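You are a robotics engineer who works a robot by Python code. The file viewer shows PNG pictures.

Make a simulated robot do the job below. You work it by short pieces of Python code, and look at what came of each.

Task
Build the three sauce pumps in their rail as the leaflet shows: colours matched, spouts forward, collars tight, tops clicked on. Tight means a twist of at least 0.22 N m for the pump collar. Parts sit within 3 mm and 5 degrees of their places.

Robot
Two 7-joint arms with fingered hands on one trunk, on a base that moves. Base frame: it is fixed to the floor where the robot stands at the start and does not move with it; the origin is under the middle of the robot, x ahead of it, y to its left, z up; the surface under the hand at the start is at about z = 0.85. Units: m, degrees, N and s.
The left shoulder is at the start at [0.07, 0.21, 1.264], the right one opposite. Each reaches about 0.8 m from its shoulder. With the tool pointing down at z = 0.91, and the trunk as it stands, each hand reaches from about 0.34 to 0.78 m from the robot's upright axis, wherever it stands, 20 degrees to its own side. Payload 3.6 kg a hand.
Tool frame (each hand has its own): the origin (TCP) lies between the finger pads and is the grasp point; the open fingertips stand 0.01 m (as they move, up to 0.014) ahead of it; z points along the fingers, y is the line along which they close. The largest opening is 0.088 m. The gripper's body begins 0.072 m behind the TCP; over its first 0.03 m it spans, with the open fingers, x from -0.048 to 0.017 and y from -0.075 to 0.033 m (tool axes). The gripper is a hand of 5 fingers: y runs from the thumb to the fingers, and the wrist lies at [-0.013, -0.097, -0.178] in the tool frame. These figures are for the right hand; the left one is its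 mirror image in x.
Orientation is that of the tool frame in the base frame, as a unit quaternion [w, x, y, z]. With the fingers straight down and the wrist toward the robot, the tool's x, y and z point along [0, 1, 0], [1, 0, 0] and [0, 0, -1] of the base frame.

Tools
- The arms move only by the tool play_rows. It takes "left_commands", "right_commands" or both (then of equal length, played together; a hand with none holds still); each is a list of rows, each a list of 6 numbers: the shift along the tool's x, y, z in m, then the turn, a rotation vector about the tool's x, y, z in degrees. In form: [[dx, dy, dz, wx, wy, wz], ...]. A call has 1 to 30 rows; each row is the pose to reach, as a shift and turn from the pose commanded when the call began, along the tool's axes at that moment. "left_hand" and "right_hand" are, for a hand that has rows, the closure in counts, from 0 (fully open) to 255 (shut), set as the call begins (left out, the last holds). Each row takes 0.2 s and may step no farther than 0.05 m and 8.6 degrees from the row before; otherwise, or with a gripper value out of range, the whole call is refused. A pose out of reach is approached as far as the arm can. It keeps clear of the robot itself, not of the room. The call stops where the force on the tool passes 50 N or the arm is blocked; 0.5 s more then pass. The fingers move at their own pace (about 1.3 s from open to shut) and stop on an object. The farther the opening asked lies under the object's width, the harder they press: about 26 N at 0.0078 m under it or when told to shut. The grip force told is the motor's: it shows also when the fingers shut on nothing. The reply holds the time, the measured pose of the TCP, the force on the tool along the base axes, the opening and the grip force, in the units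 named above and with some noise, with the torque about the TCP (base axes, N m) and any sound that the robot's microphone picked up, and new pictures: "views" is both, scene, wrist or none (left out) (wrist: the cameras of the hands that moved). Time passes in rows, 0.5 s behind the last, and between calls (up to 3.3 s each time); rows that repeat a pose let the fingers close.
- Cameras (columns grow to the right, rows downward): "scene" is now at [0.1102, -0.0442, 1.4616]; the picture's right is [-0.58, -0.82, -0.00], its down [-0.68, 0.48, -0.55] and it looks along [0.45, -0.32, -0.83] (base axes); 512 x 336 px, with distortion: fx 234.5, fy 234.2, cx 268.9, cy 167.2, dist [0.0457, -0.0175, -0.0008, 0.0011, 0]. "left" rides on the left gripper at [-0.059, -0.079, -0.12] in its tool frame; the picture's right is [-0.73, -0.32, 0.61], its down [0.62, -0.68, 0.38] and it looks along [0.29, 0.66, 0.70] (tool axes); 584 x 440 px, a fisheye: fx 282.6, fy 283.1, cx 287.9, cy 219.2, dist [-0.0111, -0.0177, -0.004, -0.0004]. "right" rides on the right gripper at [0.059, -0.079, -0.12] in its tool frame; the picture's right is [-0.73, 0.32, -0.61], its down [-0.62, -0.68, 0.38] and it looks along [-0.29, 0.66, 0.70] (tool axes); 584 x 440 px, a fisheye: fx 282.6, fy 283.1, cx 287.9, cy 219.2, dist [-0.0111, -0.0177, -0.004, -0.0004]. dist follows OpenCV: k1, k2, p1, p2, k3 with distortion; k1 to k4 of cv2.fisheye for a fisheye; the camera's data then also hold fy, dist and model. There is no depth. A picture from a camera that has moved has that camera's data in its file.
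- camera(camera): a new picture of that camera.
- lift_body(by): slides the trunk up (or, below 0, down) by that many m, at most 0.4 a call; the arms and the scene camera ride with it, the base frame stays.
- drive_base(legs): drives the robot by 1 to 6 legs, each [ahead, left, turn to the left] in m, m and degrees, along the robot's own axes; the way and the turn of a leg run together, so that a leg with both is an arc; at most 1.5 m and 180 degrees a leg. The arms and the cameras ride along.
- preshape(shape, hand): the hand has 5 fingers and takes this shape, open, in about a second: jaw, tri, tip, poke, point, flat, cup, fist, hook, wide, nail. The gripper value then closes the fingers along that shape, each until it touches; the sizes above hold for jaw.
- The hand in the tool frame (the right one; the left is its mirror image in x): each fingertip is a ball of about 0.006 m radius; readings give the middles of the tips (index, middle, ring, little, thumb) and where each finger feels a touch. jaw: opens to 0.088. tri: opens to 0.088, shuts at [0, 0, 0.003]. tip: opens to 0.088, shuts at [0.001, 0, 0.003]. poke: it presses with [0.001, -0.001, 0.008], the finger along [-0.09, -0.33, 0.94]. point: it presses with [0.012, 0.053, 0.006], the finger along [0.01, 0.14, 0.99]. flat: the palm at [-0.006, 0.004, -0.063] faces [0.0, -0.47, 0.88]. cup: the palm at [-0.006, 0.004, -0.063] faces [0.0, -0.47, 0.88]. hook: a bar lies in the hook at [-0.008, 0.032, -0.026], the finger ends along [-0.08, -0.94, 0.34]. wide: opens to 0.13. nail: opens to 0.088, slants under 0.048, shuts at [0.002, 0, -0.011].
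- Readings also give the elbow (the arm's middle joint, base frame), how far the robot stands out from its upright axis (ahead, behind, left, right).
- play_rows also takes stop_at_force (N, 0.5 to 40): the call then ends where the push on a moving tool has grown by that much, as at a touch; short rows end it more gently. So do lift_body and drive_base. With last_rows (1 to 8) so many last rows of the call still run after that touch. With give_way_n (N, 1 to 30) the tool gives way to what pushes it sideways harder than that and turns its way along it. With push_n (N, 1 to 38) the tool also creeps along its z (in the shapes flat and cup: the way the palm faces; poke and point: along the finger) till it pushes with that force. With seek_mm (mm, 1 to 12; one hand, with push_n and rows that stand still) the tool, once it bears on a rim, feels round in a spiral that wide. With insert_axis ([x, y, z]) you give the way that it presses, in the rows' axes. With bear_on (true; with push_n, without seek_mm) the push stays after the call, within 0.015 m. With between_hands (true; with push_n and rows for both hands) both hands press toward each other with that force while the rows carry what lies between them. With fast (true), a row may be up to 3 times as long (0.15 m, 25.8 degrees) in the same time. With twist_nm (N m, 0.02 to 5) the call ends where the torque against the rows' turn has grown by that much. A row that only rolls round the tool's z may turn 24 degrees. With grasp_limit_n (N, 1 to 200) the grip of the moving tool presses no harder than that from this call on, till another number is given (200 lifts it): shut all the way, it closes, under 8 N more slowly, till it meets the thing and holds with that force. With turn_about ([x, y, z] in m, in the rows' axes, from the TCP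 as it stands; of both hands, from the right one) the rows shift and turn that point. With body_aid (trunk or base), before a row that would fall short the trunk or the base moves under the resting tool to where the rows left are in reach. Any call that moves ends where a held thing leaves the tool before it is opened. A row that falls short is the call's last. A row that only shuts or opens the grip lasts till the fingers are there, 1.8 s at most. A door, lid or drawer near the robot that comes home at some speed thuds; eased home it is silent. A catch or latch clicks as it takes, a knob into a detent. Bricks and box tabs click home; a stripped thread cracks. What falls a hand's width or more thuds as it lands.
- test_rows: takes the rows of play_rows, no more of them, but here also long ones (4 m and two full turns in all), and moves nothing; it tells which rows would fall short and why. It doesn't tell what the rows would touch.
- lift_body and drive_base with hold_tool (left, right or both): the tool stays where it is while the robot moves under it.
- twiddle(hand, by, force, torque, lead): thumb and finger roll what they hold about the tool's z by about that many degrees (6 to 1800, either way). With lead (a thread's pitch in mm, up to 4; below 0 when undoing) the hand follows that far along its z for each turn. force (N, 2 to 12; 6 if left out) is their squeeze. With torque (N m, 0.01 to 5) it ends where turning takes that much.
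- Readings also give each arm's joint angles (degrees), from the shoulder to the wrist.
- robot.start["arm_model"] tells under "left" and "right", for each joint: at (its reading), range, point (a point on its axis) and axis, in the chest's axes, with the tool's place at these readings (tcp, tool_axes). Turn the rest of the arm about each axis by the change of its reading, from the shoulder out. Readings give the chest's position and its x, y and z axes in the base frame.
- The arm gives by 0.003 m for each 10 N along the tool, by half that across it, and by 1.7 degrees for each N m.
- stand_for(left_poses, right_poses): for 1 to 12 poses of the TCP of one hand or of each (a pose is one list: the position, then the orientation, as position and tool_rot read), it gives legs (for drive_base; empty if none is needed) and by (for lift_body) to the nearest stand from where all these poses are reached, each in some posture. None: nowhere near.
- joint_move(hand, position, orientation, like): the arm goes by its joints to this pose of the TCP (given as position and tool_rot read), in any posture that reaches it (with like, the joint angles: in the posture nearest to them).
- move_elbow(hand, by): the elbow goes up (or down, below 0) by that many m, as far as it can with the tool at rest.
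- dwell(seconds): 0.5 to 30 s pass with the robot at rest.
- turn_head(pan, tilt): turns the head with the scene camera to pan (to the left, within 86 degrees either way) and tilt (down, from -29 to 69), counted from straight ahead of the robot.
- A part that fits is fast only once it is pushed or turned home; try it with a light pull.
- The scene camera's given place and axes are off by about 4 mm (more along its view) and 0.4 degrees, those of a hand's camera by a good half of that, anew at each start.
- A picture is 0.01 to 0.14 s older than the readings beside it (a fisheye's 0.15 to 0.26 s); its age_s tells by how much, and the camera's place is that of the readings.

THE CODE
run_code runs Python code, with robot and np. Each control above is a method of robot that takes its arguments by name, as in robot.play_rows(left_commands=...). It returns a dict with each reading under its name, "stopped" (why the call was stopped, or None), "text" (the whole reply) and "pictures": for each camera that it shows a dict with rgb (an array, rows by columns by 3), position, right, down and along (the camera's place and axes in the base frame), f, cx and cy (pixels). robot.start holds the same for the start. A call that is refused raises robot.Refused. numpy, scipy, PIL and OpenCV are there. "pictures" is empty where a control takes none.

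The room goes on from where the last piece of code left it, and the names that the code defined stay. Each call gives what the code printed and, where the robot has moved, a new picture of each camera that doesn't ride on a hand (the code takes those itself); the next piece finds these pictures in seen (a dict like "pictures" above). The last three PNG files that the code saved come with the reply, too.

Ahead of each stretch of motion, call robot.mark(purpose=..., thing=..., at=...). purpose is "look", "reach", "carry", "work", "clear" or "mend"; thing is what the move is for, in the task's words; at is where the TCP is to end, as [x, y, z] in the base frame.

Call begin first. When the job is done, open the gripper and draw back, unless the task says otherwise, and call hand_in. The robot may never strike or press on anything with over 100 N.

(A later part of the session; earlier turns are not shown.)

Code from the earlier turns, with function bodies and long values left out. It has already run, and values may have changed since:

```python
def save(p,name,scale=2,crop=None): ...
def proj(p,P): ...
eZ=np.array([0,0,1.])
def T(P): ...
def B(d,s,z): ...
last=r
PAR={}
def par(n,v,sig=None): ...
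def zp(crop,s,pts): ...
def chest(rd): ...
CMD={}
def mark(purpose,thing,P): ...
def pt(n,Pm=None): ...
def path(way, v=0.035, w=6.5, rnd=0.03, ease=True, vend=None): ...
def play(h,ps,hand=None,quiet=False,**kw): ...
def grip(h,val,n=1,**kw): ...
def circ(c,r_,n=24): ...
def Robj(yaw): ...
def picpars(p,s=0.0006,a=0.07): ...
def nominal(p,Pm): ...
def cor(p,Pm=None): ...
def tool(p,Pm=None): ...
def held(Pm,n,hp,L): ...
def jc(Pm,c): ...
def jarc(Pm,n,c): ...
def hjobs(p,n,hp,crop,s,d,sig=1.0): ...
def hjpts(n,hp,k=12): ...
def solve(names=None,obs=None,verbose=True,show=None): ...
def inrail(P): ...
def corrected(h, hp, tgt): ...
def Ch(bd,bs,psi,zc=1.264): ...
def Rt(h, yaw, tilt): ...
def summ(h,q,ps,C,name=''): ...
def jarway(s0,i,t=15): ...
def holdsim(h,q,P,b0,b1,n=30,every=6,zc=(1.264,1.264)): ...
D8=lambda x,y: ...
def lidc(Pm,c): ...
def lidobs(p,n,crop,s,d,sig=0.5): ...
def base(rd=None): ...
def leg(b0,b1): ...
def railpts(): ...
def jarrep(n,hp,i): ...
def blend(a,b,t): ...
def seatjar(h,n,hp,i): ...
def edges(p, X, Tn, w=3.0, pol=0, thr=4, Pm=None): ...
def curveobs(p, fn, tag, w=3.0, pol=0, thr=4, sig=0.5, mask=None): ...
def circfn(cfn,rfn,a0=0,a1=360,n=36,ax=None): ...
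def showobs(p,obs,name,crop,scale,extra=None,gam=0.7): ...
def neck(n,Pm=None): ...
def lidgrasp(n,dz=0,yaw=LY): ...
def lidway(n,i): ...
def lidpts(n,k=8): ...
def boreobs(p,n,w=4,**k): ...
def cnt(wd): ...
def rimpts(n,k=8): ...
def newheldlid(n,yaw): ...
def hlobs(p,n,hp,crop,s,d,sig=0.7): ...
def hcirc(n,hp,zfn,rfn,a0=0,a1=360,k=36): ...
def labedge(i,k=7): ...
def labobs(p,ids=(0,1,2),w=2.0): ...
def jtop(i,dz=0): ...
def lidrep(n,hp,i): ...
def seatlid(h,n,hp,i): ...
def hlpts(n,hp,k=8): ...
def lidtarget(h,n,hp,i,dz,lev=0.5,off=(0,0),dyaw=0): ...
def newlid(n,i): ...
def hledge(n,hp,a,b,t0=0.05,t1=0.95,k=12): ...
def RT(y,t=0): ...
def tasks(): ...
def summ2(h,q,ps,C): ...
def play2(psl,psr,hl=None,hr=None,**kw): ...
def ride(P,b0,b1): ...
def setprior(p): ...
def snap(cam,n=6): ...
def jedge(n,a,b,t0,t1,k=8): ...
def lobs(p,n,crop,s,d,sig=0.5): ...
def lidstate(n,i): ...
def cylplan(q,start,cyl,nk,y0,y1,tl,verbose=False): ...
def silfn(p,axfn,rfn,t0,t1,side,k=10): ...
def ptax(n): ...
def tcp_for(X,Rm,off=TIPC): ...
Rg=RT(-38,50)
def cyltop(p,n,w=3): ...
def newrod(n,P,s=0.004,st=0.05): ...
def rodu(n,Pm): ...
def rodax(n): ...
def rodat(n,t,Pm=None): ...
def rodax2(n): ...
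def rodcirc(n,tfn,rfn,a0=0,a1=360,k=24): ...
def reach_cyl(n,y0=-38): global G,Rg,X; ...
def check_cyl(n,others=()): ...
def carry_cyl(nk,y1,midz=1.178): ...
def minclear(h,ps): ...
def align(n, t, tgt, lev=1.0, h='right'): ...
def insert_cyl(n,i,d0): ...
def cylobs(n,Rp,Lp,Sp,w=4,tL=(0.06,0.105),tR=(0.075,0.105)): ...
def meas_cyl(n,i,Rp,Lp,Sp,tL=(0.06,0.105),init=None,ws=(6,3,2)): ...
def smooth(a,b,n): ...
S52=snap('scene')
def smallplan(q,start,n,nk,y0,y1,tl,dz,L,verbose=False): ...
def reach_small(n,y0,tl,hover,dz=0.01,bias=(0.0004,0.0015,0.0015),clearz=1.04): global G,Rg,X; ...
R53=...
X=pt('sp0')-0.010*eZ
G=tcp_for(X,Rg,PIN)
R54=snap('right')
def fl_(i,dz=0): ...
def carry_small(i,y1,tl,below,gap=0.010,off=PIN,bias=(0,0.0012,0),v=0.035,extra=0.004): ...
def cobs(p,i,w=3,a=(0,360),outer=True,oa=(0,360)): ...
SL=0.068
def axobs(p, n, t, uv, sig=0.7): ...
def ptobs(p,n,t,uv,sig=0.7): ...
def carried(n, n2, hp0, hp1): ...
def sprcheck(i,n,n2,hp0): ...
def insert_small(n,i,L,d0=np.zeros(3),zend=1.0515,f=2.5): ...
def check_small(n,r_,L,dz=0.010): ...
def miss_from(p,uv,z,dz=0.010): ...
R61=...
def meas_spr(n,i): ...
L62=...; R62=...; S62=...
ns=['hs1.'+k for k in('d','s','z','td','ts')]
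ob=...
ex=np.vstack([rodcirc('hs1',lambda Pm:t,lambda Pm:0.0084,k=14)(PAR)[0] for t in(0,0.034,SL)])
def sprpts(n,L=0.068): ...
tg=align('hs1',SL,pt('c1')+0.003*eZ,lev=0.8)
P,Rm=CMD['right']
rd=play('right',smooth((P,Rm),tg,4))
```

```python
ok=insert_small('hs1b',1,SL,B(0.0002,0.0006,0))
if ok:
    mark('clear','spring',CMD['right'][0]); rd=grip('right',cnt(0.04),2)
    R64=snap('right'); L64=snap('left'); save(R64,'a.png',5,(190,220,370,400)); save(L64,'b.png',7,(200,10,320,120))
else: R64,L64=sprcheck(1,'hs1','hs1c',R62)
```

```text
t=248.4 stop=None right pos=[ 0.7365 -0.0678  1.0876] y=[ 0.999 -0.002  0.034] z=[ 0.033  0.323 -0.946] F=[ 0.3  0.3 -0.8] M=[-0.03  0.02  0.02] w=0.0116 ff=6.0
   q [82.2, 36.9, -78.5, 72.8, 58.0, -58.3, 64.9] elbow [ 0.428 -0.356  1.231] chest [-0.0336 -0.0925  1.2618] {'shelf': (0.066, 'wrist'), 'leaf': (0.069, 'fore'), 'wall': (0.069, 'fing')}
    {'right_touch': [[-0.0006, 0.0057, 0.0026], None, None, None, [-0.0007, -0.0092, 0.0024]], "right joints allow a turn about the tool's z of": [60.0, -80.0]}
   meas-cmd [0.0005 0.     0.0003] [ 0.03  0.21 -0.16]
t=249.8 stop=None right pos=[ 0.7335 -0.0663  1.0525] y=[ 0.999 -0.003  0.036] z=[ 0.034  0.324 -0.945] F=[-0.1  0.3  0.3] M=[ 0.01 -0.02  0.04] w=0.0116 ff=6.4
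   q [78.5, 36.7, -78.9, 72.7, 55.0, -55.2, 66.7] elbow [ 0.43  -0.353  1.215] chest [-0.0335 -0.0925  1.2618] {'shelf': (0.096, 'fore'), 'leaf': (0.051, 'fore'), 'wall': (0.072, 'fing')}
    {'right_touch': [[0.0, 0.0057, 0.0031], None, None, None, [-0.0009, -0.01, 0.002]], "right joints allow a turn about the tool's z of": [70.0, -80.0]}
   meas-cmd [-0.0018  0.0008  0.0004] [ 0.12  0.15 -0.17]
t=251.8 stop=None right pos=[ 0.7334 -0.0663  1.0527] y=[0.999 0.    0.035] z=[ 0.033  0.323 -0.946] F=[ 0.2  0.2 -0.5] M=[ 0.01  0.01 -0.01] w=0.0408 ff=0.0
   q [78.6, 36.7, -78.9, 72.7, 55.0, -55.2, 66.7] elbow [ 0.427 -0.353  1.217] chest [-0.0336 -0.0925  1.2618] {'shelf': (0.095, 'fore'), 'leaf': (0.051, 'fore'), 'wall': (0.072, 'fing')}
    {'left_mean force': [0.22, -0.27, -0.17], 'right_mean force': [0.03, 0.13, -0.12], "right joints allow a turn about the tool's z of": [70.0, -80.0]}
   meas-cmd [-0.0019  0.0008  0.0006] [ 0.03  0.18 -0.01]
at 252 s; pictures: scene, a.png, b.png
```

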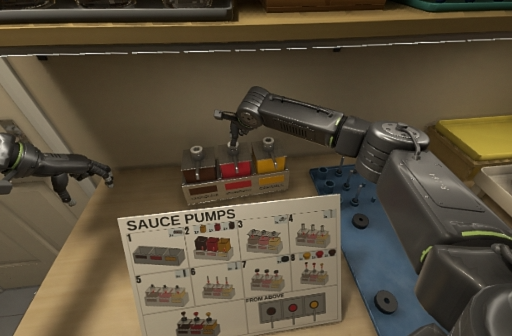

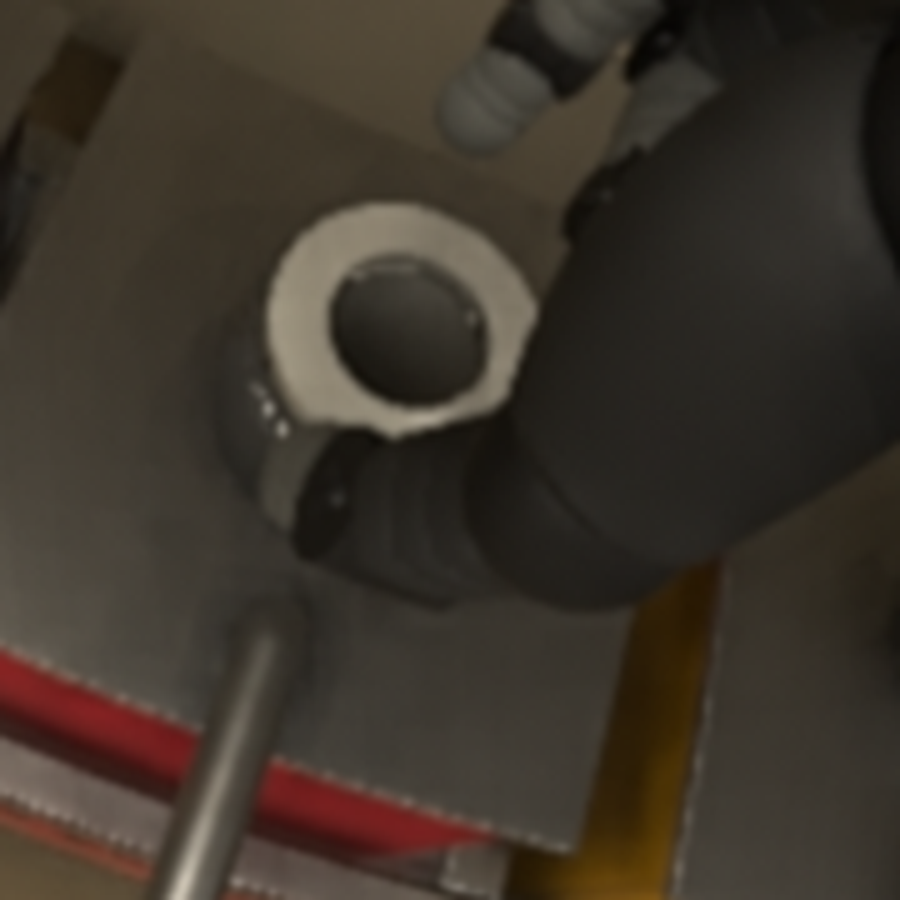

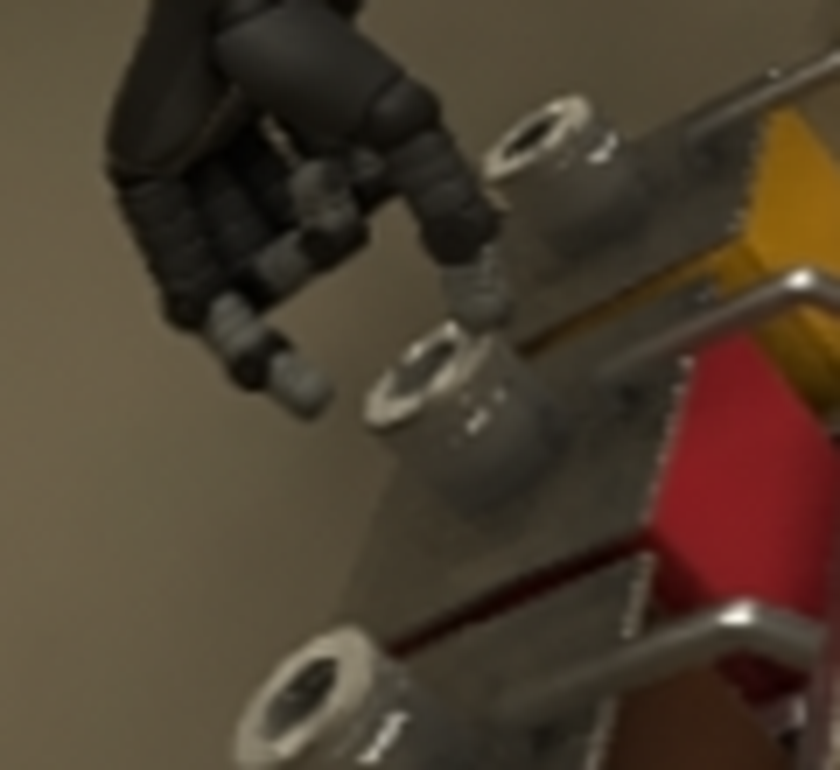

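```python
PAR['sp2.d']=0.7410; PAR['sp2.s']=-0.5113
ps=reach_small('sp2',-30,20,0.0,bias=(0.001,-0.0008,-0.001)); mc=minclear('right',ps); print(mc,len(ps))
print([T(p[0]).round(3).tolist() for p in ps[-8:]])
if mc[0]>0.015 and mc[1]<0.002 and mc[2]>5:
    mark('reach','spring',G); rd=play('right',ps,cnt(0.04))
    R65=check_small('sp2',0.0084,0.068)
```

```text
(0.057, np.float64(8.475257528788556e-05), np.float64(24.895176732590016)) 17
[[0.74, -0.376, 1.043], [0.741, -0.408, 1.03], [0.741, -0.44, 1.016], [0.742, -0.471, 1.001], [0.742, -0.493, 0.976], [0.742, -0.509, 0.947], [0.742, -0.513, 0.925], [0.742, -0.514, 0.914]]
t=256.4 stop=None right pos=[ 0.7398 -0.5133  0.9141] y=[ 0.866 -0.499  0.002] z=[ 0.171  0.294 -0.94 ] F=[-0.3 -0.   0.4] M=[-0.02 -0.01 -0.01] w=0.0408 ff=0.0
   q [57.5, 64.0, -76.4, 45.5, 87.2, -27.5, 37.1] elbow [ 0.344 -0.486  1.184] chest [-0.0342 -0.094   1.263 ] {'shelf': (0.18, 'fore'), 'leaf': (0.155, 'fore'), 'wall': (0.081, 'fing')}
    {"right joints allow a turn about the tool's z of": [50.0, 0.0]}
   meas-cmd [-0.0025  0.0004 -0.0004] [-0.15 -0.03  0.04]
by pose: along y 0.0012 across -0.0008 z 0.0008
at 256 s; pictures: scene, a.png
```

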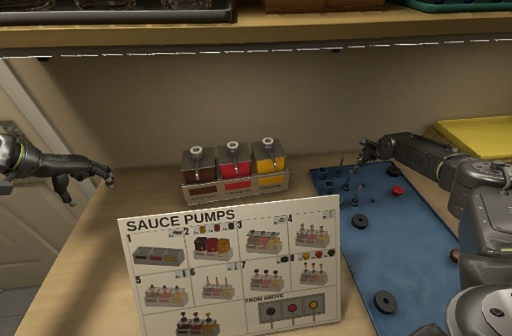

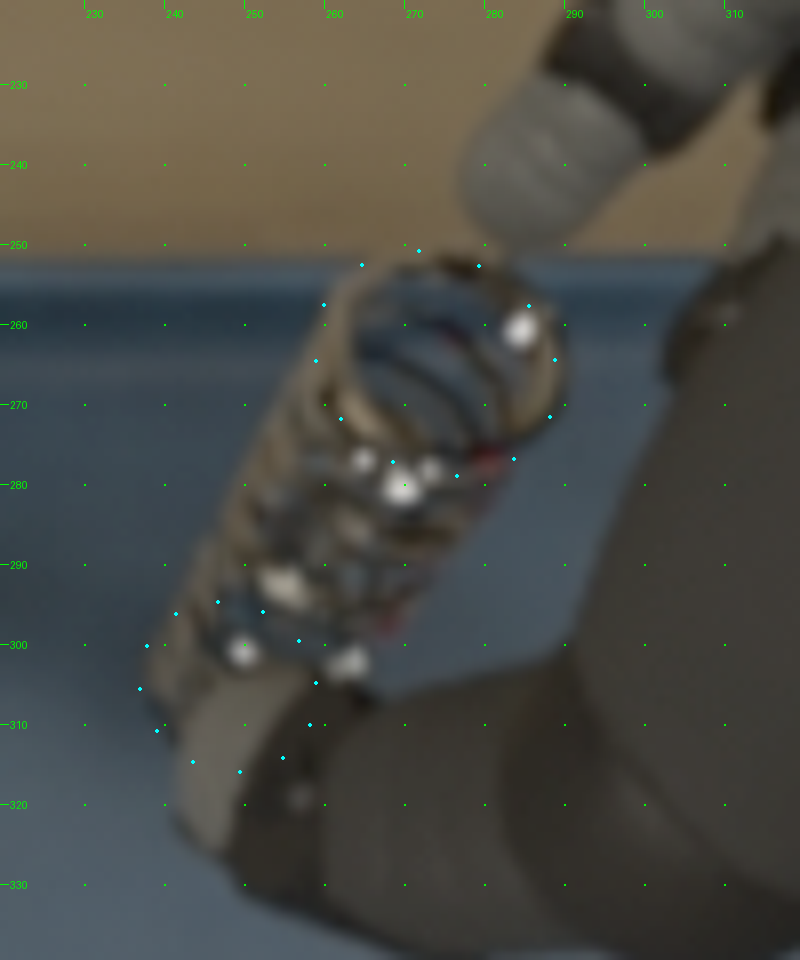

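```python
miss_from(R65,(275.3,264.3),0.922)
rd=grip('right',255,4,grasp_limit_n=6); print(rd['right_fingertips'])
if rd['right_touch'][0] and rd['right_touch'][4] and rd['right_width']>0.01:
    ps=carry_small(2,-5,20,0.058,gap=0.007,bias=(0,0.0,0),extra=0.007); mc=minclear('right',ps); print(mc); print([T(p[0]).round(3).tolist() for p in ps[-9:]])
    if mc[0]>0.015 and mc[1]<0.002 and mc[2]>5:
        mark('carry','spring',fl_(2,0.012)); rd=play('right',ps); print(rd['right_fingertips'])
        R66,L66,S66=meas_spr('hs2',2)
```

```text
by picture: along y 0.0017 across -0.0004 z 0.0008
t=258.8 stop=None right pos=[ 0.7404 -0.5147  0.9146] y=[ 0.866 -0.499  0.002] z=[ 0.171  0.294 -0.94 ] F=[ 0.2 -0.6  0.1] M=[ 0.01  0.01 -0.03] w=0.0144 ff=6.1
   q [57.5, 63.7, -76.3, 45.0, 87.4, -27.5, 36.7] elbow [ 0.348 -0.486  1.181] chest [-0.0342 -0.094   1.263 ] {'shelf': (0.18, 'fore'), 'leaf': (0.153, 'fore'), 'wall': (0.08, 'fing')}
    {'left_mean force': [-0.03, 0.02, -0.06], 'right_mean force': [-0.1, -0.09, 0.01], 'right_touch': [[-0.0006, 0.0073, 0.0029], None, None, None, [0.001, -0.0089, 0.0016]], "right joints allow a turn about the tool's z of": [50.0, 0.0]}
   meas-cmd [-0.0019 -0.001   0.0001] [-0.15 -0.03  0.04]
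[[-0.0004, 0.0108, 0.0025], [-0.0072, -0.0017, -0.0467], [-0.0199, -0.006, -0.0532], [-0.03, -0.0062, -0.0585], [0.0012, -0.0137, 0.0024]]
(0.041, np.float64(7.148460373336343e-05), np.float64(22.152913134596297))
[[0.742, -0.399, 1.072], [0.742, -0.369, 1.085], [0.742, -0.338, 1.097], [0.742, -0.307, 1.109], [0.742, -0.274, 1.113], [0.741, -0.241, 1.113], [0.741, -0.21, 1.111], [0.741, -0.19, 1.108], [0.741, -0.181, 1.106]]
t=263.9 stop=None right pos=[ 0.7411 -0.1818  1.1062] y=[ 0.996 -0.092  0.   ] z=[ 0.032  0.345 -0.938] F=[ 0.4  0.7 -0.2] M=[-0.02  0.   -0.03] w=0.014 ff=6.3
   q [82.6, 51.3, -76.0, 77.9, 65.4, -59.3, 59.5] elbow [ 0.404 -0.423  1.241] chest [-0.0335 -0.0935  1.259 ] {'shelf': (0.047, 'wrist'), 'leaf': (0.104, 'fore'), 'wall': (0.066, 'fing')}
    {'right_touch': [[0.0001, 0.0079, 0.0029], None, None, None, [0.0024, -0.0093, 0.0022]], "right joints allow a turn about the tool's z of": [70.0, -80.0]}
   meas-cmd [-0.0002 -0.0007 -0.0001] [ 0.25 -0.05 -0.28]
[[-0.0004, 0.0108, 0.0025], [-0.0073, -0.0014, -0.0486], [-0.021, -0.0037, -0.0559], [-0.03, -0.0044, -0.06], [0.0009, -0.0132, 0.0013]]
bottom [0.0014 0.0015 0.004 ]
model px [[274.2 267.7]
 [249.  307.1]] [[249.2   3.3]
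 [263.7  17.7]
 [273.5  27.8]]
at 264 s; pictures: scene, a.png, b.png, c.png
```

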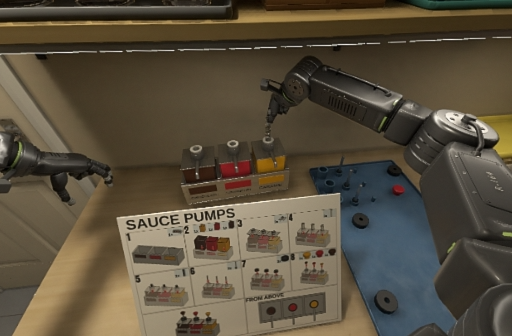

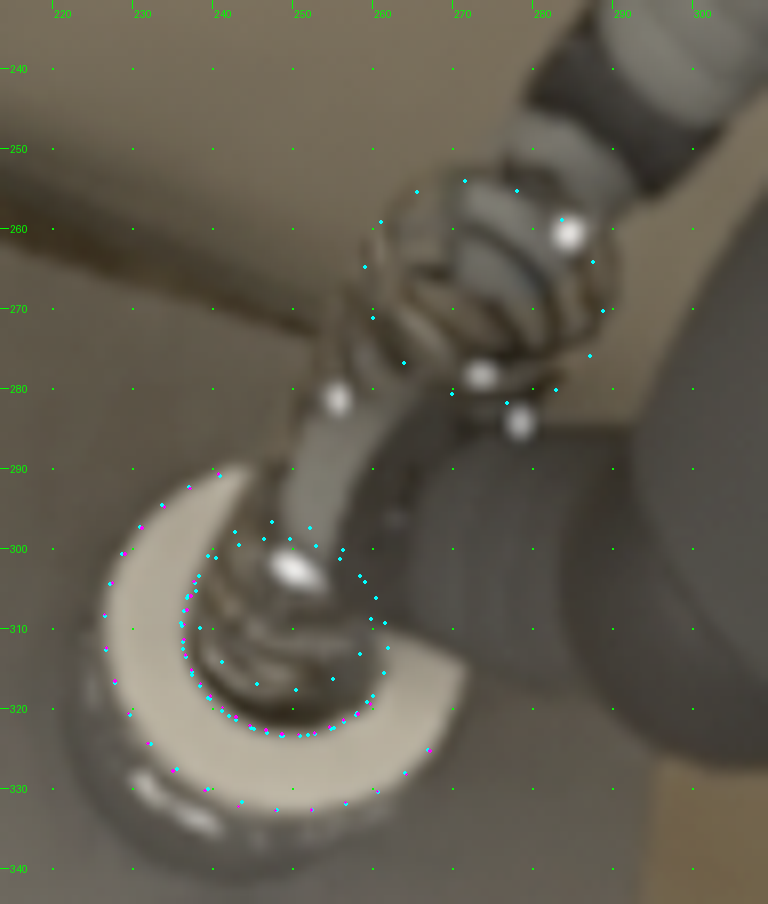

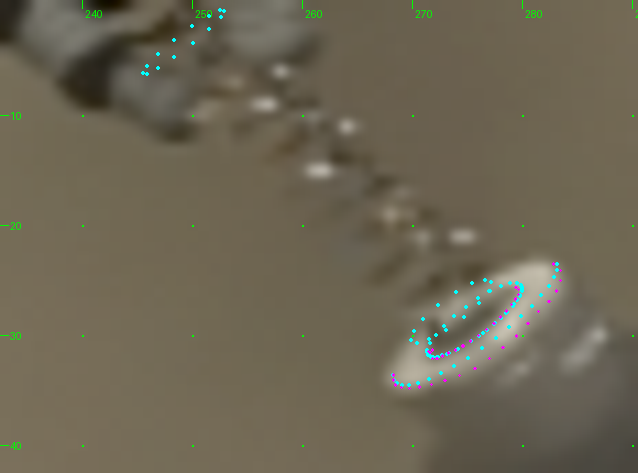

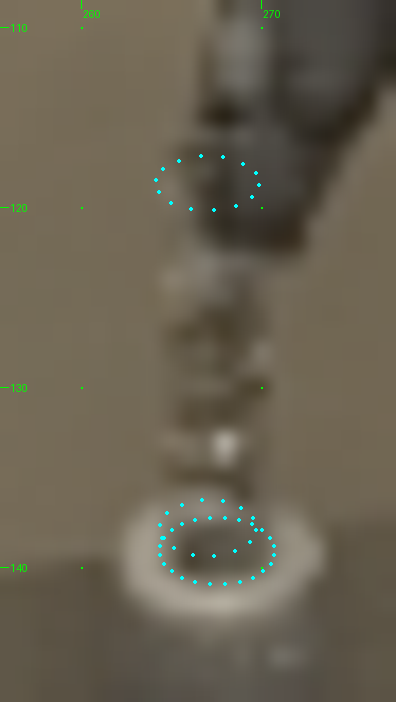

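```python
ns=['hs2.'+k for k in('d','s','z','td','ts')]; par('hs2.z',PAR['hs2.z']+0.002,0.001)
ob=[ptobs(R66,'hs2',0,(275.5,265),1.0),ptobs(R66,'hs2',SL,(248.4,308.4)),axobs(L66,'hs2',0.03,(261,13),0.8),axobs(L66,'hs2',0.055,(271,23.3),0.7),axobs(S66,'hs2',0.05,(267.3,132),0.4)]
solve(ns,ob); e=rodat('hs2',SL)-pt('c2'); print('top',T(pt('hs2')-pt('c2')),'bottom',T(e))
if np.hypot(*e[:2])<0.0018:
    ok=insert_small('hs2',2,SL,-0.8*e*[1,1,0])
    if ok:
        mark('clear','spring',CMD['right'][0]); rd=grip('right',cnt(0.04),2)
        R67=snap('right'); L67=snap('left'); save(R67,'a.png',5,(190,220,370,400)); save(L67,'b.png',7,(200,0,320,110))
    else: R67,L67=sprcheck(2,'hs2','hs2c',R66)
```

```text
R_150:pt=0.30 R_150:pt=0.21 L_151:ax=0.97 L_151:ax=0.54 S_152:ax=0.22
hs2.d=0.7413(0.8); hs2.s=-0.1778(0.5); hs2.z=1.1134(0.9); hs2.td=-0.0353(12.6); hs2.ts=0.0018(10.6)
top [0.0016 0.0015 0.0744] bottom [-0.0008  0.0016  0.0065]
t=265.8 stop=None right pos=[ 0.7418 -0.1819  1.0867] y=[ 0.996 -0.092  0.   ] z=[ 0.032  0.345 -0.938] F=[0.1 0.5 0.6] M=[ 0.01 -0.05 -0.01] w=0.014 ff=5.6
   q [80.4, 51.2, -76.2, 77.5, 64.2, -57.0, 60.0] elbow [ 0.402 -0.424  1.23 ] chest [-0.0334 -0.0934  1.259 ] {'shelf': (0.067, 'wrist'), 'leaf': (0.094, 'fore'), 'wall': (0.065, 'fing')}
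    {'right_touch': [[0.0001, 0.008, 0.0035], None, None, None, [0.0008, -0.0086, 0.002]], "right joints allow a turn about the tool's z of": [70.0, -80.0]}
   meas-cmd [-0.0001  0.0004  0.0009] [ 0.25 -0.05 -0.28]
t=267.4 stop=None right pos=[ 0.7379 -0.1829  1.0503] y=[ 0.996 -0.092  0.   ] z=[ 0.032  0.345 -0.938] F=[ 1.1  0.2 -0.1] M=[-0.01 -0.    0.01] w=0.014 ff=6.2
   q [76.8, 51.4, -77.8, 77.8, 61.8, -52.7, 62.2] elbow [ 0.399 -0.424  1.219] chest [-0.035  -0.0938  1.261 ] {'shelf': (0.096, 'fore'), 'leaf': (0.077, 'fore'), 'wall': (0.069, 'fing')}
    {'right_touch': [[-0.0001, 0.0078, 0.0034], None, None, None, [0.0004, -0.0088, 0.0021]], "right joints allow a turn about the tool's z of": [70.0, -80.0]}
   meas-cmd [-0.0022 -0.0004 -0.0013] [ 0.25 -0.05 -0.28]
t=269.0 stop=None right pos=[ 0.7385 -0.1831  1.0505] y=[ 0.996 -0.092  0.   ] z=[ 0.032  0.345 -0.938] F=[-0.1  0.6  0.1] M=[-0.02 -0.02 -0.03] w=0.0394 ff=0.0
   q [76.9, 51.4, -77.8, 77.7, 61.9, -52.7, 62.0] elbow [ 0.399 -0.424  1.219] chest [-0.035  -0.0938  1.261 ] {'shelf': (0.095, 'fore'), 'leaf': (0.078, 'fore'), 'wall': (0.069, 'fing')}
    {'left_mean force': [0.21, -0.07, -0.14], 'right_mean force': [0.09, 0.01, -0.14], "right joints allow a turn about the tool's z of": [70.0, -80.0]}
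   meas-cmd [-0.0017 -0.0006 -0.0011] [ 0.25 -0.05 -0.28]
at 269 s; pictures: scene, a.png, b.png
```

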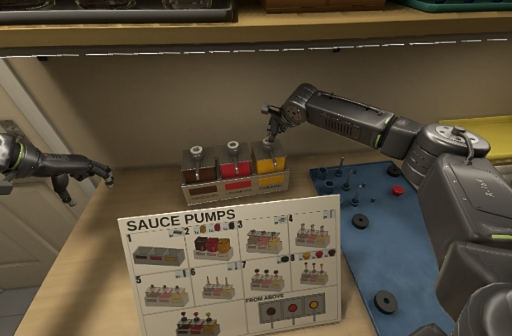

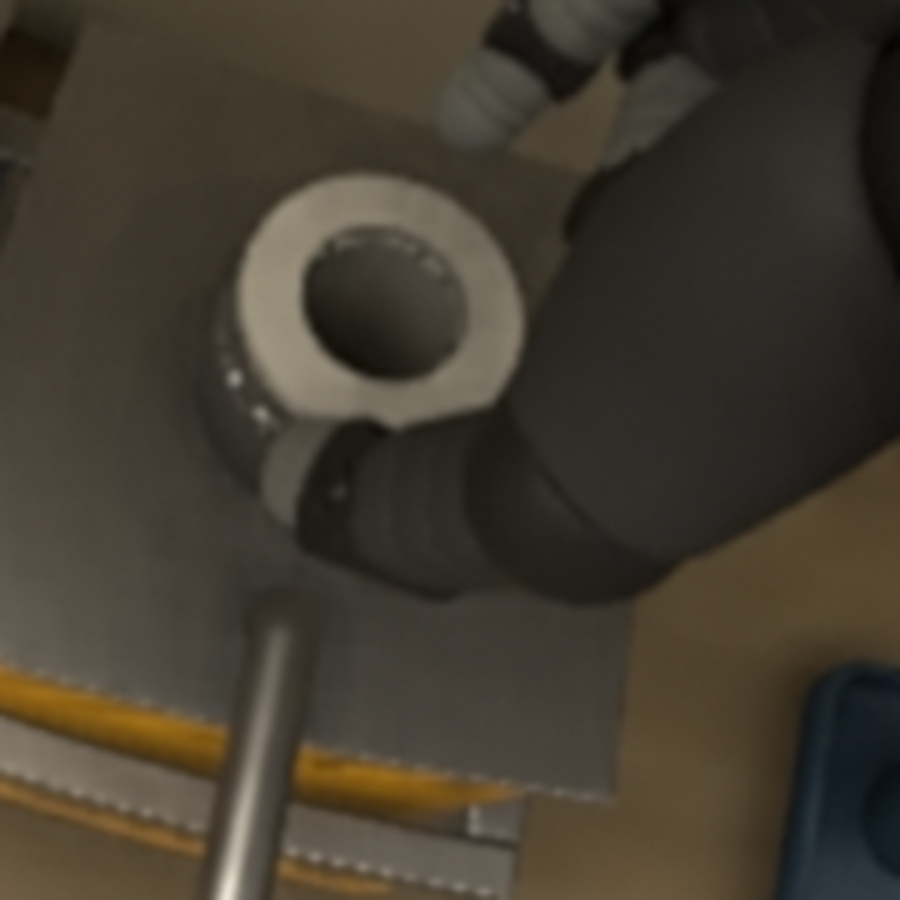

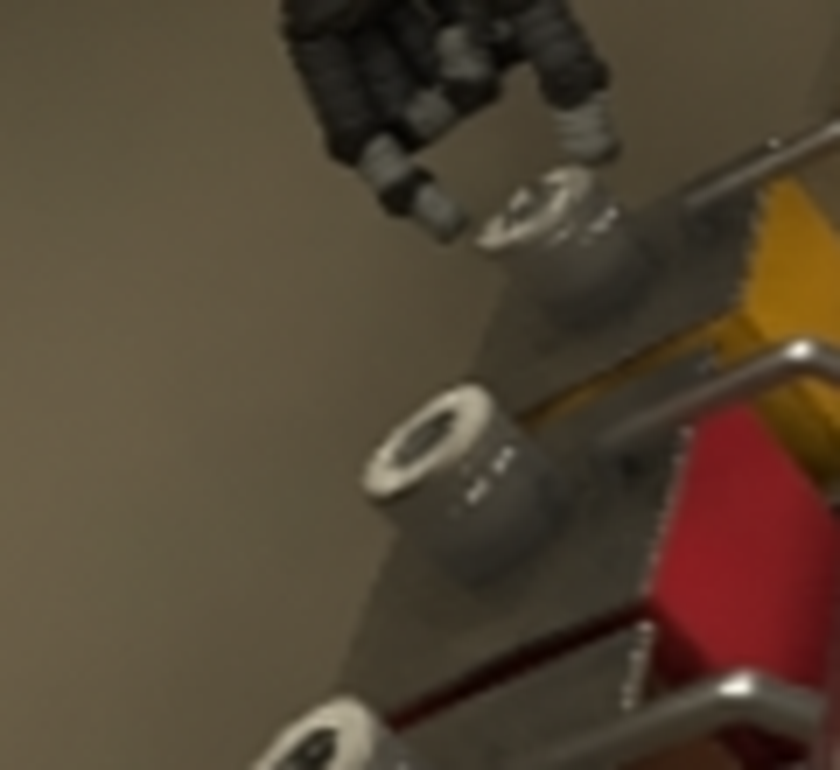

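```python
par('pl.r',0.004,0.001); par('pl.rp',0.009,0.001); par('pl.tp',0.07,0.005)
for i in range(3):
    n='pl%d'%i
    for k in 'dsz': par(n+'.'+k,PAR[n+'.'+k],0.002)
    par(n+'.td',0,0.015); par(n+'.ts',0,0.015)
def plpts(n): return np.vstack([rodcirc(n,lambda Pm:0,lambda Pm:Pm['pl.r'],k=10)(PAR)[0],rodcirc(n,lambda Pm:Pm['pl.tp'],lambda Pm:Pm['pl.rp'],k=14)(PAR)[0]])
ex=np.vstack([plpts('pl%d'%i) for i in range(3)])
showobs(R54,[],'a.png',(100,60,200,340),4,ex); showobs(R61,[],'b.png',(100,120,200,420),4,ex); showobs(R65,[],'c.png',(100,220,220,440),4,ex)
```

```text
at 269 s; pictures: a.png, b.png, c.png
```

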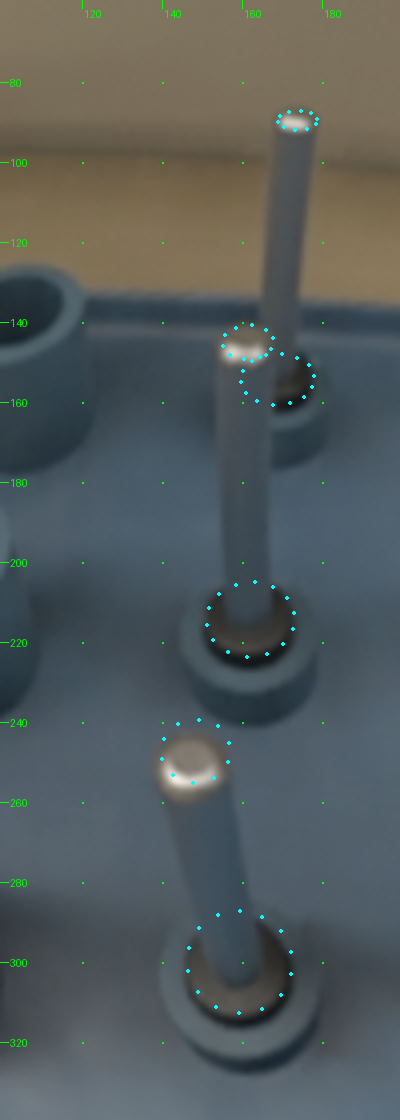

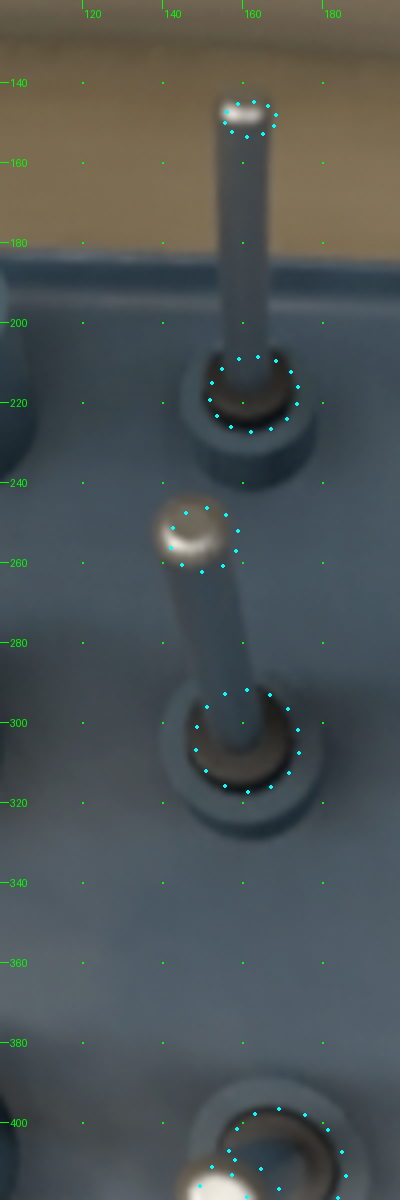

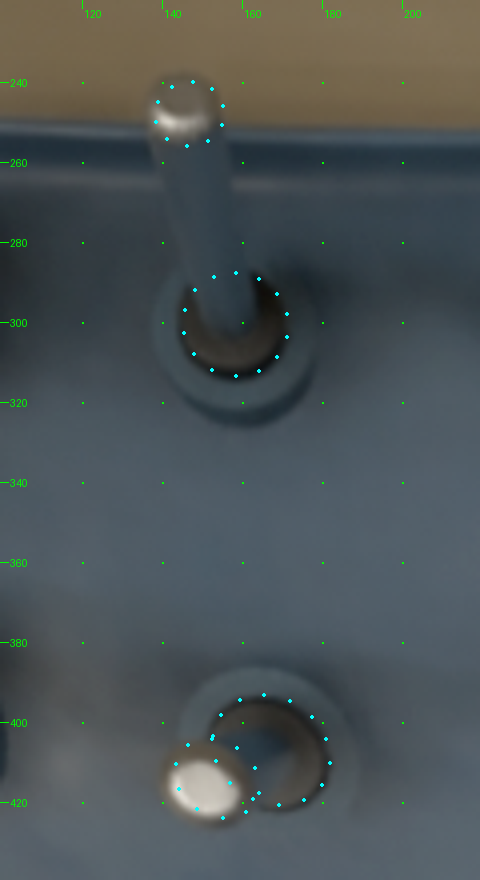

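```python
def zo(p,n,t,crop,s,xy,sig=0.7): return ptobs(p,n,t,zp(crop,s,[xy])[0],sig)
def zo2(p,n,crop,s,xy,sig=0.9): return (p,lambda Pm:rodat(n,Pm['pl.tp'],Pm),np.array(zp(crop,s,[xy])),None,sig,'pis')
ob=[zo(R54,'pl0',0,(100,60),4,(192,760)),zo(R54,'pl1',0,(100,60),4,(246,343)),zo(R54,'pl2',0,(100,60),4,(295,121)),
    zo(R61,'pl1',0,(100,120),4,(189,526)),zo(R61,'pl2',0,(100,120),4,(243,113)),zo(R65,'pl2',0,(100,220),4,(181,103)),zo(R65,'pl1',0,(100,220),4,(205,788)),
    zo(R53,'pl0',0,(135,110),4,(88,692)),zo(R53,'pl1',0,(135,110),4,(113,300)),zo(R53,'pl2',0,(135,110),4,(149,61)),
    zo2(R54,'pl0',(100,60),4,(240,968)),zo2(R54,'pl1',(100,60),4,(250,620)),zo2(R61,'pl1',(100,120),4,(240,738)),zo2(R61,'pl2',(100,120),4,(247,388)),zo2(R65,'pl2',(100,220),4,(232,326)),zo2(R65,'pl1',(100,220),4,(268,753))]
ob+=[zo(S52,'pl2',0,(335,145),12,(97,150),0.4),zo(S52,'pl1',0,(335,145),12,(195,311),0.4),zo(S52,'pl0',0,(335,145),12,(305,490),0.4)]+labobs(S52)
PAR['pl.r']=0.0045
solve(['pl%d.%s'%(i,k) for i in range(3) for k in('d','s','z','td','ts')]+['pl.tp']+sum([picpars(p) for p in(R53,R54,R61,R65,S52)],[]),ob)
C=chest(last)
for y0,y1s,tl in((-30,(10,0,-5),22),(-30,(5,-5,-10),28)):
    print(y0,y1s,tl); q=np.array(last['right_joint angles']); st=CMD['right']
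    for i in range(3): q,st=smallplan(q,st,'pl%d'%i,'m%d'%i,y0,y1s[i],tl,0.012,0.09)
```

```text
R_126:pt=0.35 R_126:pt=0.57 R_126:pt=0.16 R_141:pt=0.92 R_141:pt=0.29 R_149:pt=0.59 R_149:pt=0.35 R_124:pt=0.49 R_124:pt=0.23 R_124:pt=0.50 R_126:pis=0.17 R_126:pis=0.17 R_141:pis=0.26 R_141:pis=0.53 R_149:pis=0.61 R_149:pis=0.26 S_123:pt=0.28 S_123:pt=0.31 S_123:pt=0.16 S_123:lab0=0.08 S_123:lab1=0.16 S_123:lab2=0.46
pl0.d=0.5997(0.7); pl0.s=-0.4491(0.4); pl0.z=0.9396(1.3); pl0.td=-0.0037(9.3); pl0.ts=-0.0057(8.3); pl1.d=0.6689(0.4); pl1.s=-0.4475(0.3); pl1.z=0.9410(0.6); pl1.td=0.0022(6.6); pl1.ts=-0.0051(5.4); pl2.d=0.7405(0.8); pl2.s=-0.4459(0.3); pl2.z=0.9386(0.8); pl2.td=-0.0069(9.7); pl2.ts=-0.0016(6.9); pl.tp=0.0707(1.1)
-30 (10, 0, -5) 22
 err 0.0 minmargin [90. 53. 55. 36. 98. 25. 68.] elb 78 {'shelf': (0.064, 'wrist'), 'leaf': (0.087, 'fore'), 'wall': (0.071, 'fing')} end [ 59.  90. -92. 100.  35. -29. 104.] [ 0.25 -0.56  1.25]
 err 0.0 minmargin [85. 43. 56. 33. 98. 15. 72.] elb 55 {'shelf': (0.021, 'wrist'), 'leaf': (0.032, 'upper'), 'wall': (0.078, 'fing')} end [ 78.  20. -75.  55.  62. -51.  52.] [ 0.44 -0.26  1.21]
 err 0.0 minmargin [90. 46. 67. 48. 99. 24. 87.] elb 58 {'shelf': (0.074, 'wrist'), 'leaf': (0.035, 'upper'), 'wall': (0.079, 'fing')} end [ 55.  80. -80.  83.  51. -30.  85.] [ 0.29 -0.54  1.22]
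 err 0.0 minmargin [ 88.  59.  67.  49. 101.  17.  89.] elb 70 {'shelf': (0.024, 'wrist'), 'leaf': (0.038, 'fore'), 'wall': (0.07, 'fing')} end [ 75.  36. -73.  70.  57. -54.  62.] [ 0.43 -0.35  1.2 ]
 err 0.0 minmargin [ 93.  61.  74.  58.  98.  24. 104.] elb 60 {'shelf': (0.074, 'wrist'), 'leaf': (0.047, 'fore'), 'wall': (0.069, 'fing')} end [ 56.  65. -73.  60.  66. -31.  61.] [ 0.34 -0.49  1.18]
 err 0.0 minmargin [ 91.  73.  75.  60.  97.  19. 110.] elb 62 {'shelf': (0.032, 'wrist'), 'leaf': (0.067, 'fore'), 'wall': (0.067, 'fing')} end [ 72.  50. -70.  76.  61. -53.  59.] [ 0.4  -0.42  1.2 ]
-30 (5, -5, -10) 28
 err 0.0 minmargin [90. 51. 52. 36. 98. 25. 59.] elb 78 {'shelf': (0.064, 'wrist'), 'leaf': (0.087, 'fore'), 'wall': (0.071, 'fing')} end [ 59.  91. -95.  99.  29. -21. 113.] [ 0.24 -0.56  1.25]
 err 0.0 minmargin [ 87.  46.  54.  33. 101.  20.  64.] elb 59 {'shelf': (0.029, 'wrist'), 'leaf': (0.025, 'upper'), 'wall': (0.079, 'fing')} end [ 76.  23. -75.  59.  60. -48.  62.] [ 0.44 -0.28  1.2 ]
 err 0.0 minmargin [ 92.  48.  67.  47. 102.  28.  84.] elb 62 {'shelf': (0.081, 'wrist'), 'leaf': (0.028, 'upper'), 'wall': (0.08, 'fing')} end [ 52.  81. -80.  83.  52. -22.  88.] [ 0.29 -0.54  1.22]
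 err 0.0 minmargin [90. 59. 68. 48. 99. 20. 87.] elb 73 {'shelf': (0.032, 'wrist'), 'leaf': (0.033, 'fore'), 'wall': (0.072, 'fing')} end [ 73.  38. -72.  73.  54. -52.  72.] [ 0.42 -0.36  1.19]
 err 0.0 minmargin [ 95.  63.  75.  57.  91.  27. 100.] elb 59 {'shelf': (0.081, 'wrist'), 'leaf': (0.042, 'fore'), 'wall': (0.072, 'fing')} end [ 54.  66. -72.  59.  73. -25.  58.] [ 0.34 -0.49  1.18]
 err 0.0 minmargin [ 93.  73.  76.  60.  92.  22. 104.] elb 62 {'shelf': (0.041, 'wrist'), 'leaf': (0.066, 'fore'), 'wall': (0.069, 'fing')} end [ 70.  52. -70.  79.  59. -49.  68.] [ 0.39 -0.43  1.2 ]
at 269 s; pictures: none, as the robot has not moved
```

```python
for y0,y1s,tl in((-15,(10,5,0),22),(-20,(15,8,0),22)):
    print(y0,y1s,tl); q=np.array(last['right_joint angles']); st=CMD['right']
    for i in range(3): q,st=smallplan(q,st,'pl%d'%i,'m%d'%i,y0,y1s[i],tl,0.012,0.09)
```

```text
-15 (10, 5, 0) 22
 err 0.0 minmargin [ 90.  52.  55.  42.  92.  25. 107.] elb 78 {'shelf': (0.064, 'wrist'), 'leaf': (0.087, 'fore'), 'wall': (0.071, 'fing')} end [ 59.  91. -92.  94.  64. -17.  65.] [ 0.25 -0.56  1.25]
 err 0.0 minmargin [ 85.  43.  57.  38.  86.  18. 106.] elb 55 {'shelf': (0.022, 'wrist'), 'leaf': (0.033, 'upper'), 'wall': (0.078, 'fing')} end [ 78.  20. -76.  55.  63. -51.  53.] [ 0.44 -0.26  1.21]
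 err 0.0 minmargin [ 90.  46.  67.  52.  80.  25. 110.] elb 58 {'shelf': (0.074, 'wrist'), 'leaf': (0.036, 'upper'), 'wall': (0.079, 'fing')} end [ 55.  79. -80.  76.  84. -22.  41.] [ 0.29 -0.54  1.22]
 err 0.0 minmargin [ 87.  59.  68.  54.  80.  20. 116.] elb 68 {'shelf': (0.026, 'wrist'), 'leaf': (0.04, 'fore'), 'wall': (0.068, 'fing')} end [ 75.  36. -73.  68.  63. -52.  54.] [ 0.43 -0.35  1.2 ]
 err 0.0 minmargin [ 93.  61.  74.  48.  69.  26. 119.] elb 50 {'shelf': (0.074, 'wrist'), 'leaf': (0.049, 'fore'), 'wall': (0.068, 'fing')} end [ 55.  62. -67.  50.  95. -32.  18.] [ 0.35 -0.48  1.17]
 err 0.0 minmargin [ 90.  73.  76.  51.  71.  21. 121.] elb 53 {'shelf': (0.032, 'wrist'), 'leaf': (0.071, 'fore'), 'wall': (0.065, 'fing')} end [ 73.  50. -71.  74.  67. -51.  51.] [ 0.4  -0.42  1.21]
-20 (15, 8, 0) 22
 err 0.0 minmargin [90. 52. 55. 40. 98. 25. 90.] elb 78 {'shelf': (0.064, 'wrist'), 'leaf': (0.087, 'fore'), 'wall': (0.071, 'fing')} end [ 59.  91. -92.  96.  50. -20.  82.] [ 0.25 -0.56  1.25]
 err 0.0 minmargin [85. 43. 56. 36. 93. 19. 94.] elb 52 {'shelf': (0.022, 'wrist'), 'leaf': (0.033, 'upper'), 'wall': (0.077, 'fing')} end [ 78.  20. -75.  52.  68. -50.  43.] [ 0.44 -0.26  1.21]
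 err 0.0 minmargin [ 90.  45.  67.  51.  92.  27. 107.] elb 55 {'shelf': (0.074, 'wrist'), 'leaf': (0.036, 'upper'), 'wall': (0.078, 'fing')} end [ 55.  80. -80.  79.  70. -23.  59.] [ 0.29 -0.54  1.22]
 err 0.0 minmargin [ 88.  59.  67.  52.  89.  20. 114.] elb 66 {'shelf': (0.026, 'wrist'), 'leaf': (0.039, 'fore'), 'wall': (0.067, 'fing')} end [ 75.  36. -72.  66.  66. -52.  48.] [ 0.43 -0.35  1.2 ]
 err 0.0 minmargin [ 93.  61.  75.  52.  78.  26. 121.] elb 54 {'shelf': (0.074, 'wrist'), 'leaf': (0.048, 'fore'), 'wall': (0.067, 'fing')} end [ 55.  64. -69.  54.  86. -30.  33.] [ 0.34 -0.48  1.18]
 err 0.0 minmargin [ 90.  73.  77.  55.  80.  21. 122.] elb 57 {'shelf': (0.032, 'wrist'), 'leaf': (0.07, 'fore'), 'wall': (0.065, 'fing')} end [ 72.  50. -70.  74.  66. -51.  50.] [ 0.4  -0.42  1.2 ]
at 269 s; pictures: none, as the robot has not moved
```

```python
def reach_pl(n,y0=-18,tl=22):
    global X,G,Rg
    P,Rm=CMD['right']; Rg=RT(y0,tl); X=pt(n)-0.013*eZ; G=tcp_for(X,Rg,np.array([0.0005,-0.0005,0.003]))+B(0.0015,-0.0003,-0.0003)
    pre=G+0.04*eZ; up=P+0.03*eZ+0.1*(G-P)*[1,1,0]; m=P*0.3+G*0.7; m[2]=1.055
    if T(m)[1]>-0.30: m=P+(G-P)*((-0.30-T(P)[1])/(T(G)[1]-T(P)[1])); m[2]=1.065
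    return path([(P,Rm),(up,Rm),(m,blend((P,Rm),(G,Rg),0.75)[1]),(pre+0.008*eZ,Rg),(G,Rg)],v=0.035,w=6.5,rnd=0.025,vend=0.003)
ps=reach_pl('pl0'); mc=minclear('right',ps); print(mc,[T(p[0]).round(3).tolist() for p in ps])
if mc[0]>0.015 and mc[1]<0.002 and mc[2]>5:
    mark('reach','plunger',G); rd=play('right',ps,cnt(0.034))
    R68=check_small('pl0',0.0045,0.07); print(rd['right_fingertips'])
```

```text
(0.067, np.float64(5.8147245844672776e-05), np.float64(26.004114236228368)) [[0.735, -0.192, 1.062], [0.726, -0.21, 1.077], [0.712, -0.237, 1.077], [0.697, -0.266, 1.072], [0.682, -0.295, 1.068], [0.667, -0.324, 1.063], [0.652, -0.352, 1.058], [0.639, -0.379, 1.046], [0.627, -0.401, 1.025], [0.616, -0.423, 1.004], [0.605, -0.444, 0.982], [0.601, -0.451, 0.956], [0.601, -0.451, 0.937], [0.601, -0.451, 0.929]]
t=272.7 stop=None right pos=[ 0.6012 -0.4516  0.9294] y=[ 0.952 -0.307  0.   ] z=[ 0.115  0.355 -0.928] F=[ 0.2  0.4 -0.3] M=[-0.01  0.02  0.01] w=0.0355 ff=0.1
   q [54.3, 91.1, -87.0, 95.8, 54.2, -19.0, 76.5] elbow [ 0.245 -0.565  1.248] chest [-0.0353 -0.0937  1.2612] {'shelf': (0.201, 'fore'), 'leaf': (0.123, 'cam'), 'wall': (0.212, 'fing')}
    {"right joints allow a turn about the tool's z of": [120.0, 0.0]}
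   meas-cmd [ 0.0001 -0.0006  0.0005] [-0.07  0.02  0.11]
by pose: along y -0.0007 across 0.0001 z 0.0003
[[-0.0004, 0.0231, 0.0027], [-0.0082, -0.0032, -0.0388], [-0.0204, -0.0064, -0.0463], [-0.0317, -0.0065, -0.0521], [-0.0004, -0.0231, 0.0015]]
at 273 s; pictures: scene, a.png
```

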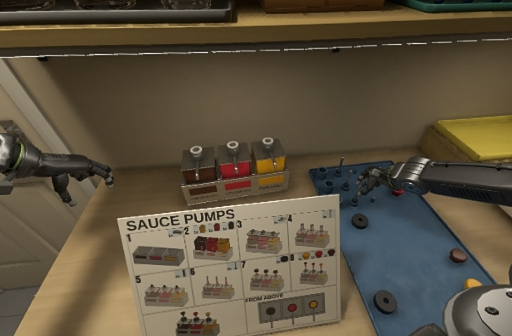

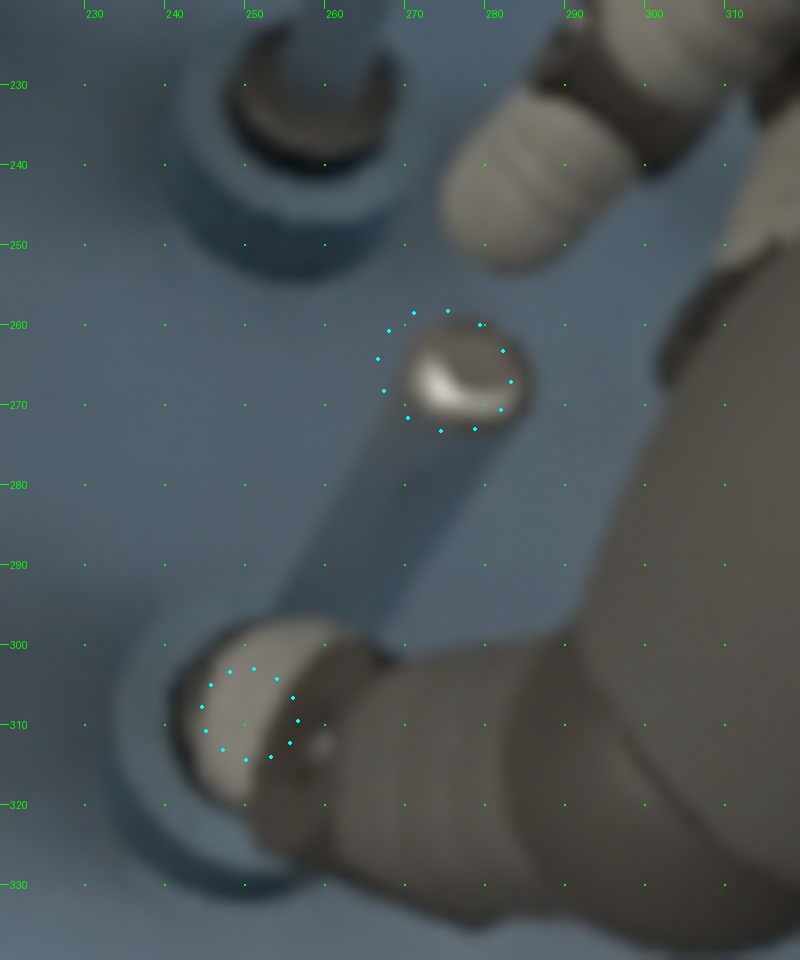

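```python
PIN=np.array([0.0003,-0.0005,0.0027])
m=miss_from(R68,(278,266.4),0.9396,0.013); m=miss_from(R68,(278,266.4),0.941,0.013)
P,Rm=tool(R68); print(proj(cor(R68),np.array([P+Rm@np.array(t) for t in rd['right_fingertips']])[[0,4]]))
```

```text
by picture: along y -0.0008 across 0.0012 z -0.0002
by picture: along y -0.0017 across 0.0011 z 0.0012
[[284.9459 244.5029]
 [257.6791 308.9902]]
at 273 s; pictures: none, as the robot has not moved
```

```python
P,Rm=CMD['right']; ac=np.cross(Rm[:,1],eZ); ac/=np.linalg.norm(ac)
tg=(P+0.0009*ac-0.0006*Rm[:,1],Rm)
rd=play('right',smooth((P,Rm),tg,2),cnt(0.022)); R69=check_small('pl0',0.0045,0.07); print(rd['right_fingertips'])
```

```text
t=274.5 stop=None right pos=[ 0.5986 -0.4503  0.9282] y=[ 0.951 -0.309 -0.   ] z=[ 0.115  0.355 -0.928] F=[-0.2  0.  -0.2] M=[-0.02 -0.02 -0.02] w=0.023 ff=0.0
   q [54.2, 91.2, -87.1, 96.1, 53.3, -18.9, 77.5] elbow [ 0.245 -0.565  1.248] chest [-0.0354 -0.0937  1.2612] {'shelf': (0.201, 'fore'), 'leaf': (0.121, 'cam'), 'wall': (0.215, 'fing')}
    {"right joints allow a turn about the tool's z of": [120.0, 0.0]}
   meas-cmd [-0.0017  0.0014 -0.0007] [-0.06  0.03  0.01]
by pose: along y 0.0009 across 0.0006 z 0.0003
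[[-0.0005, 0.0169, 0.0029], [-0.0079, -0.0036, -0.0406], [-0.0204, -0.0064, -0.0463], [-0.0317, -0.0065, -0.0521], [0.0005, -0.0175, 0.0027]]
at 275 s; pictures: scene, a.png
```

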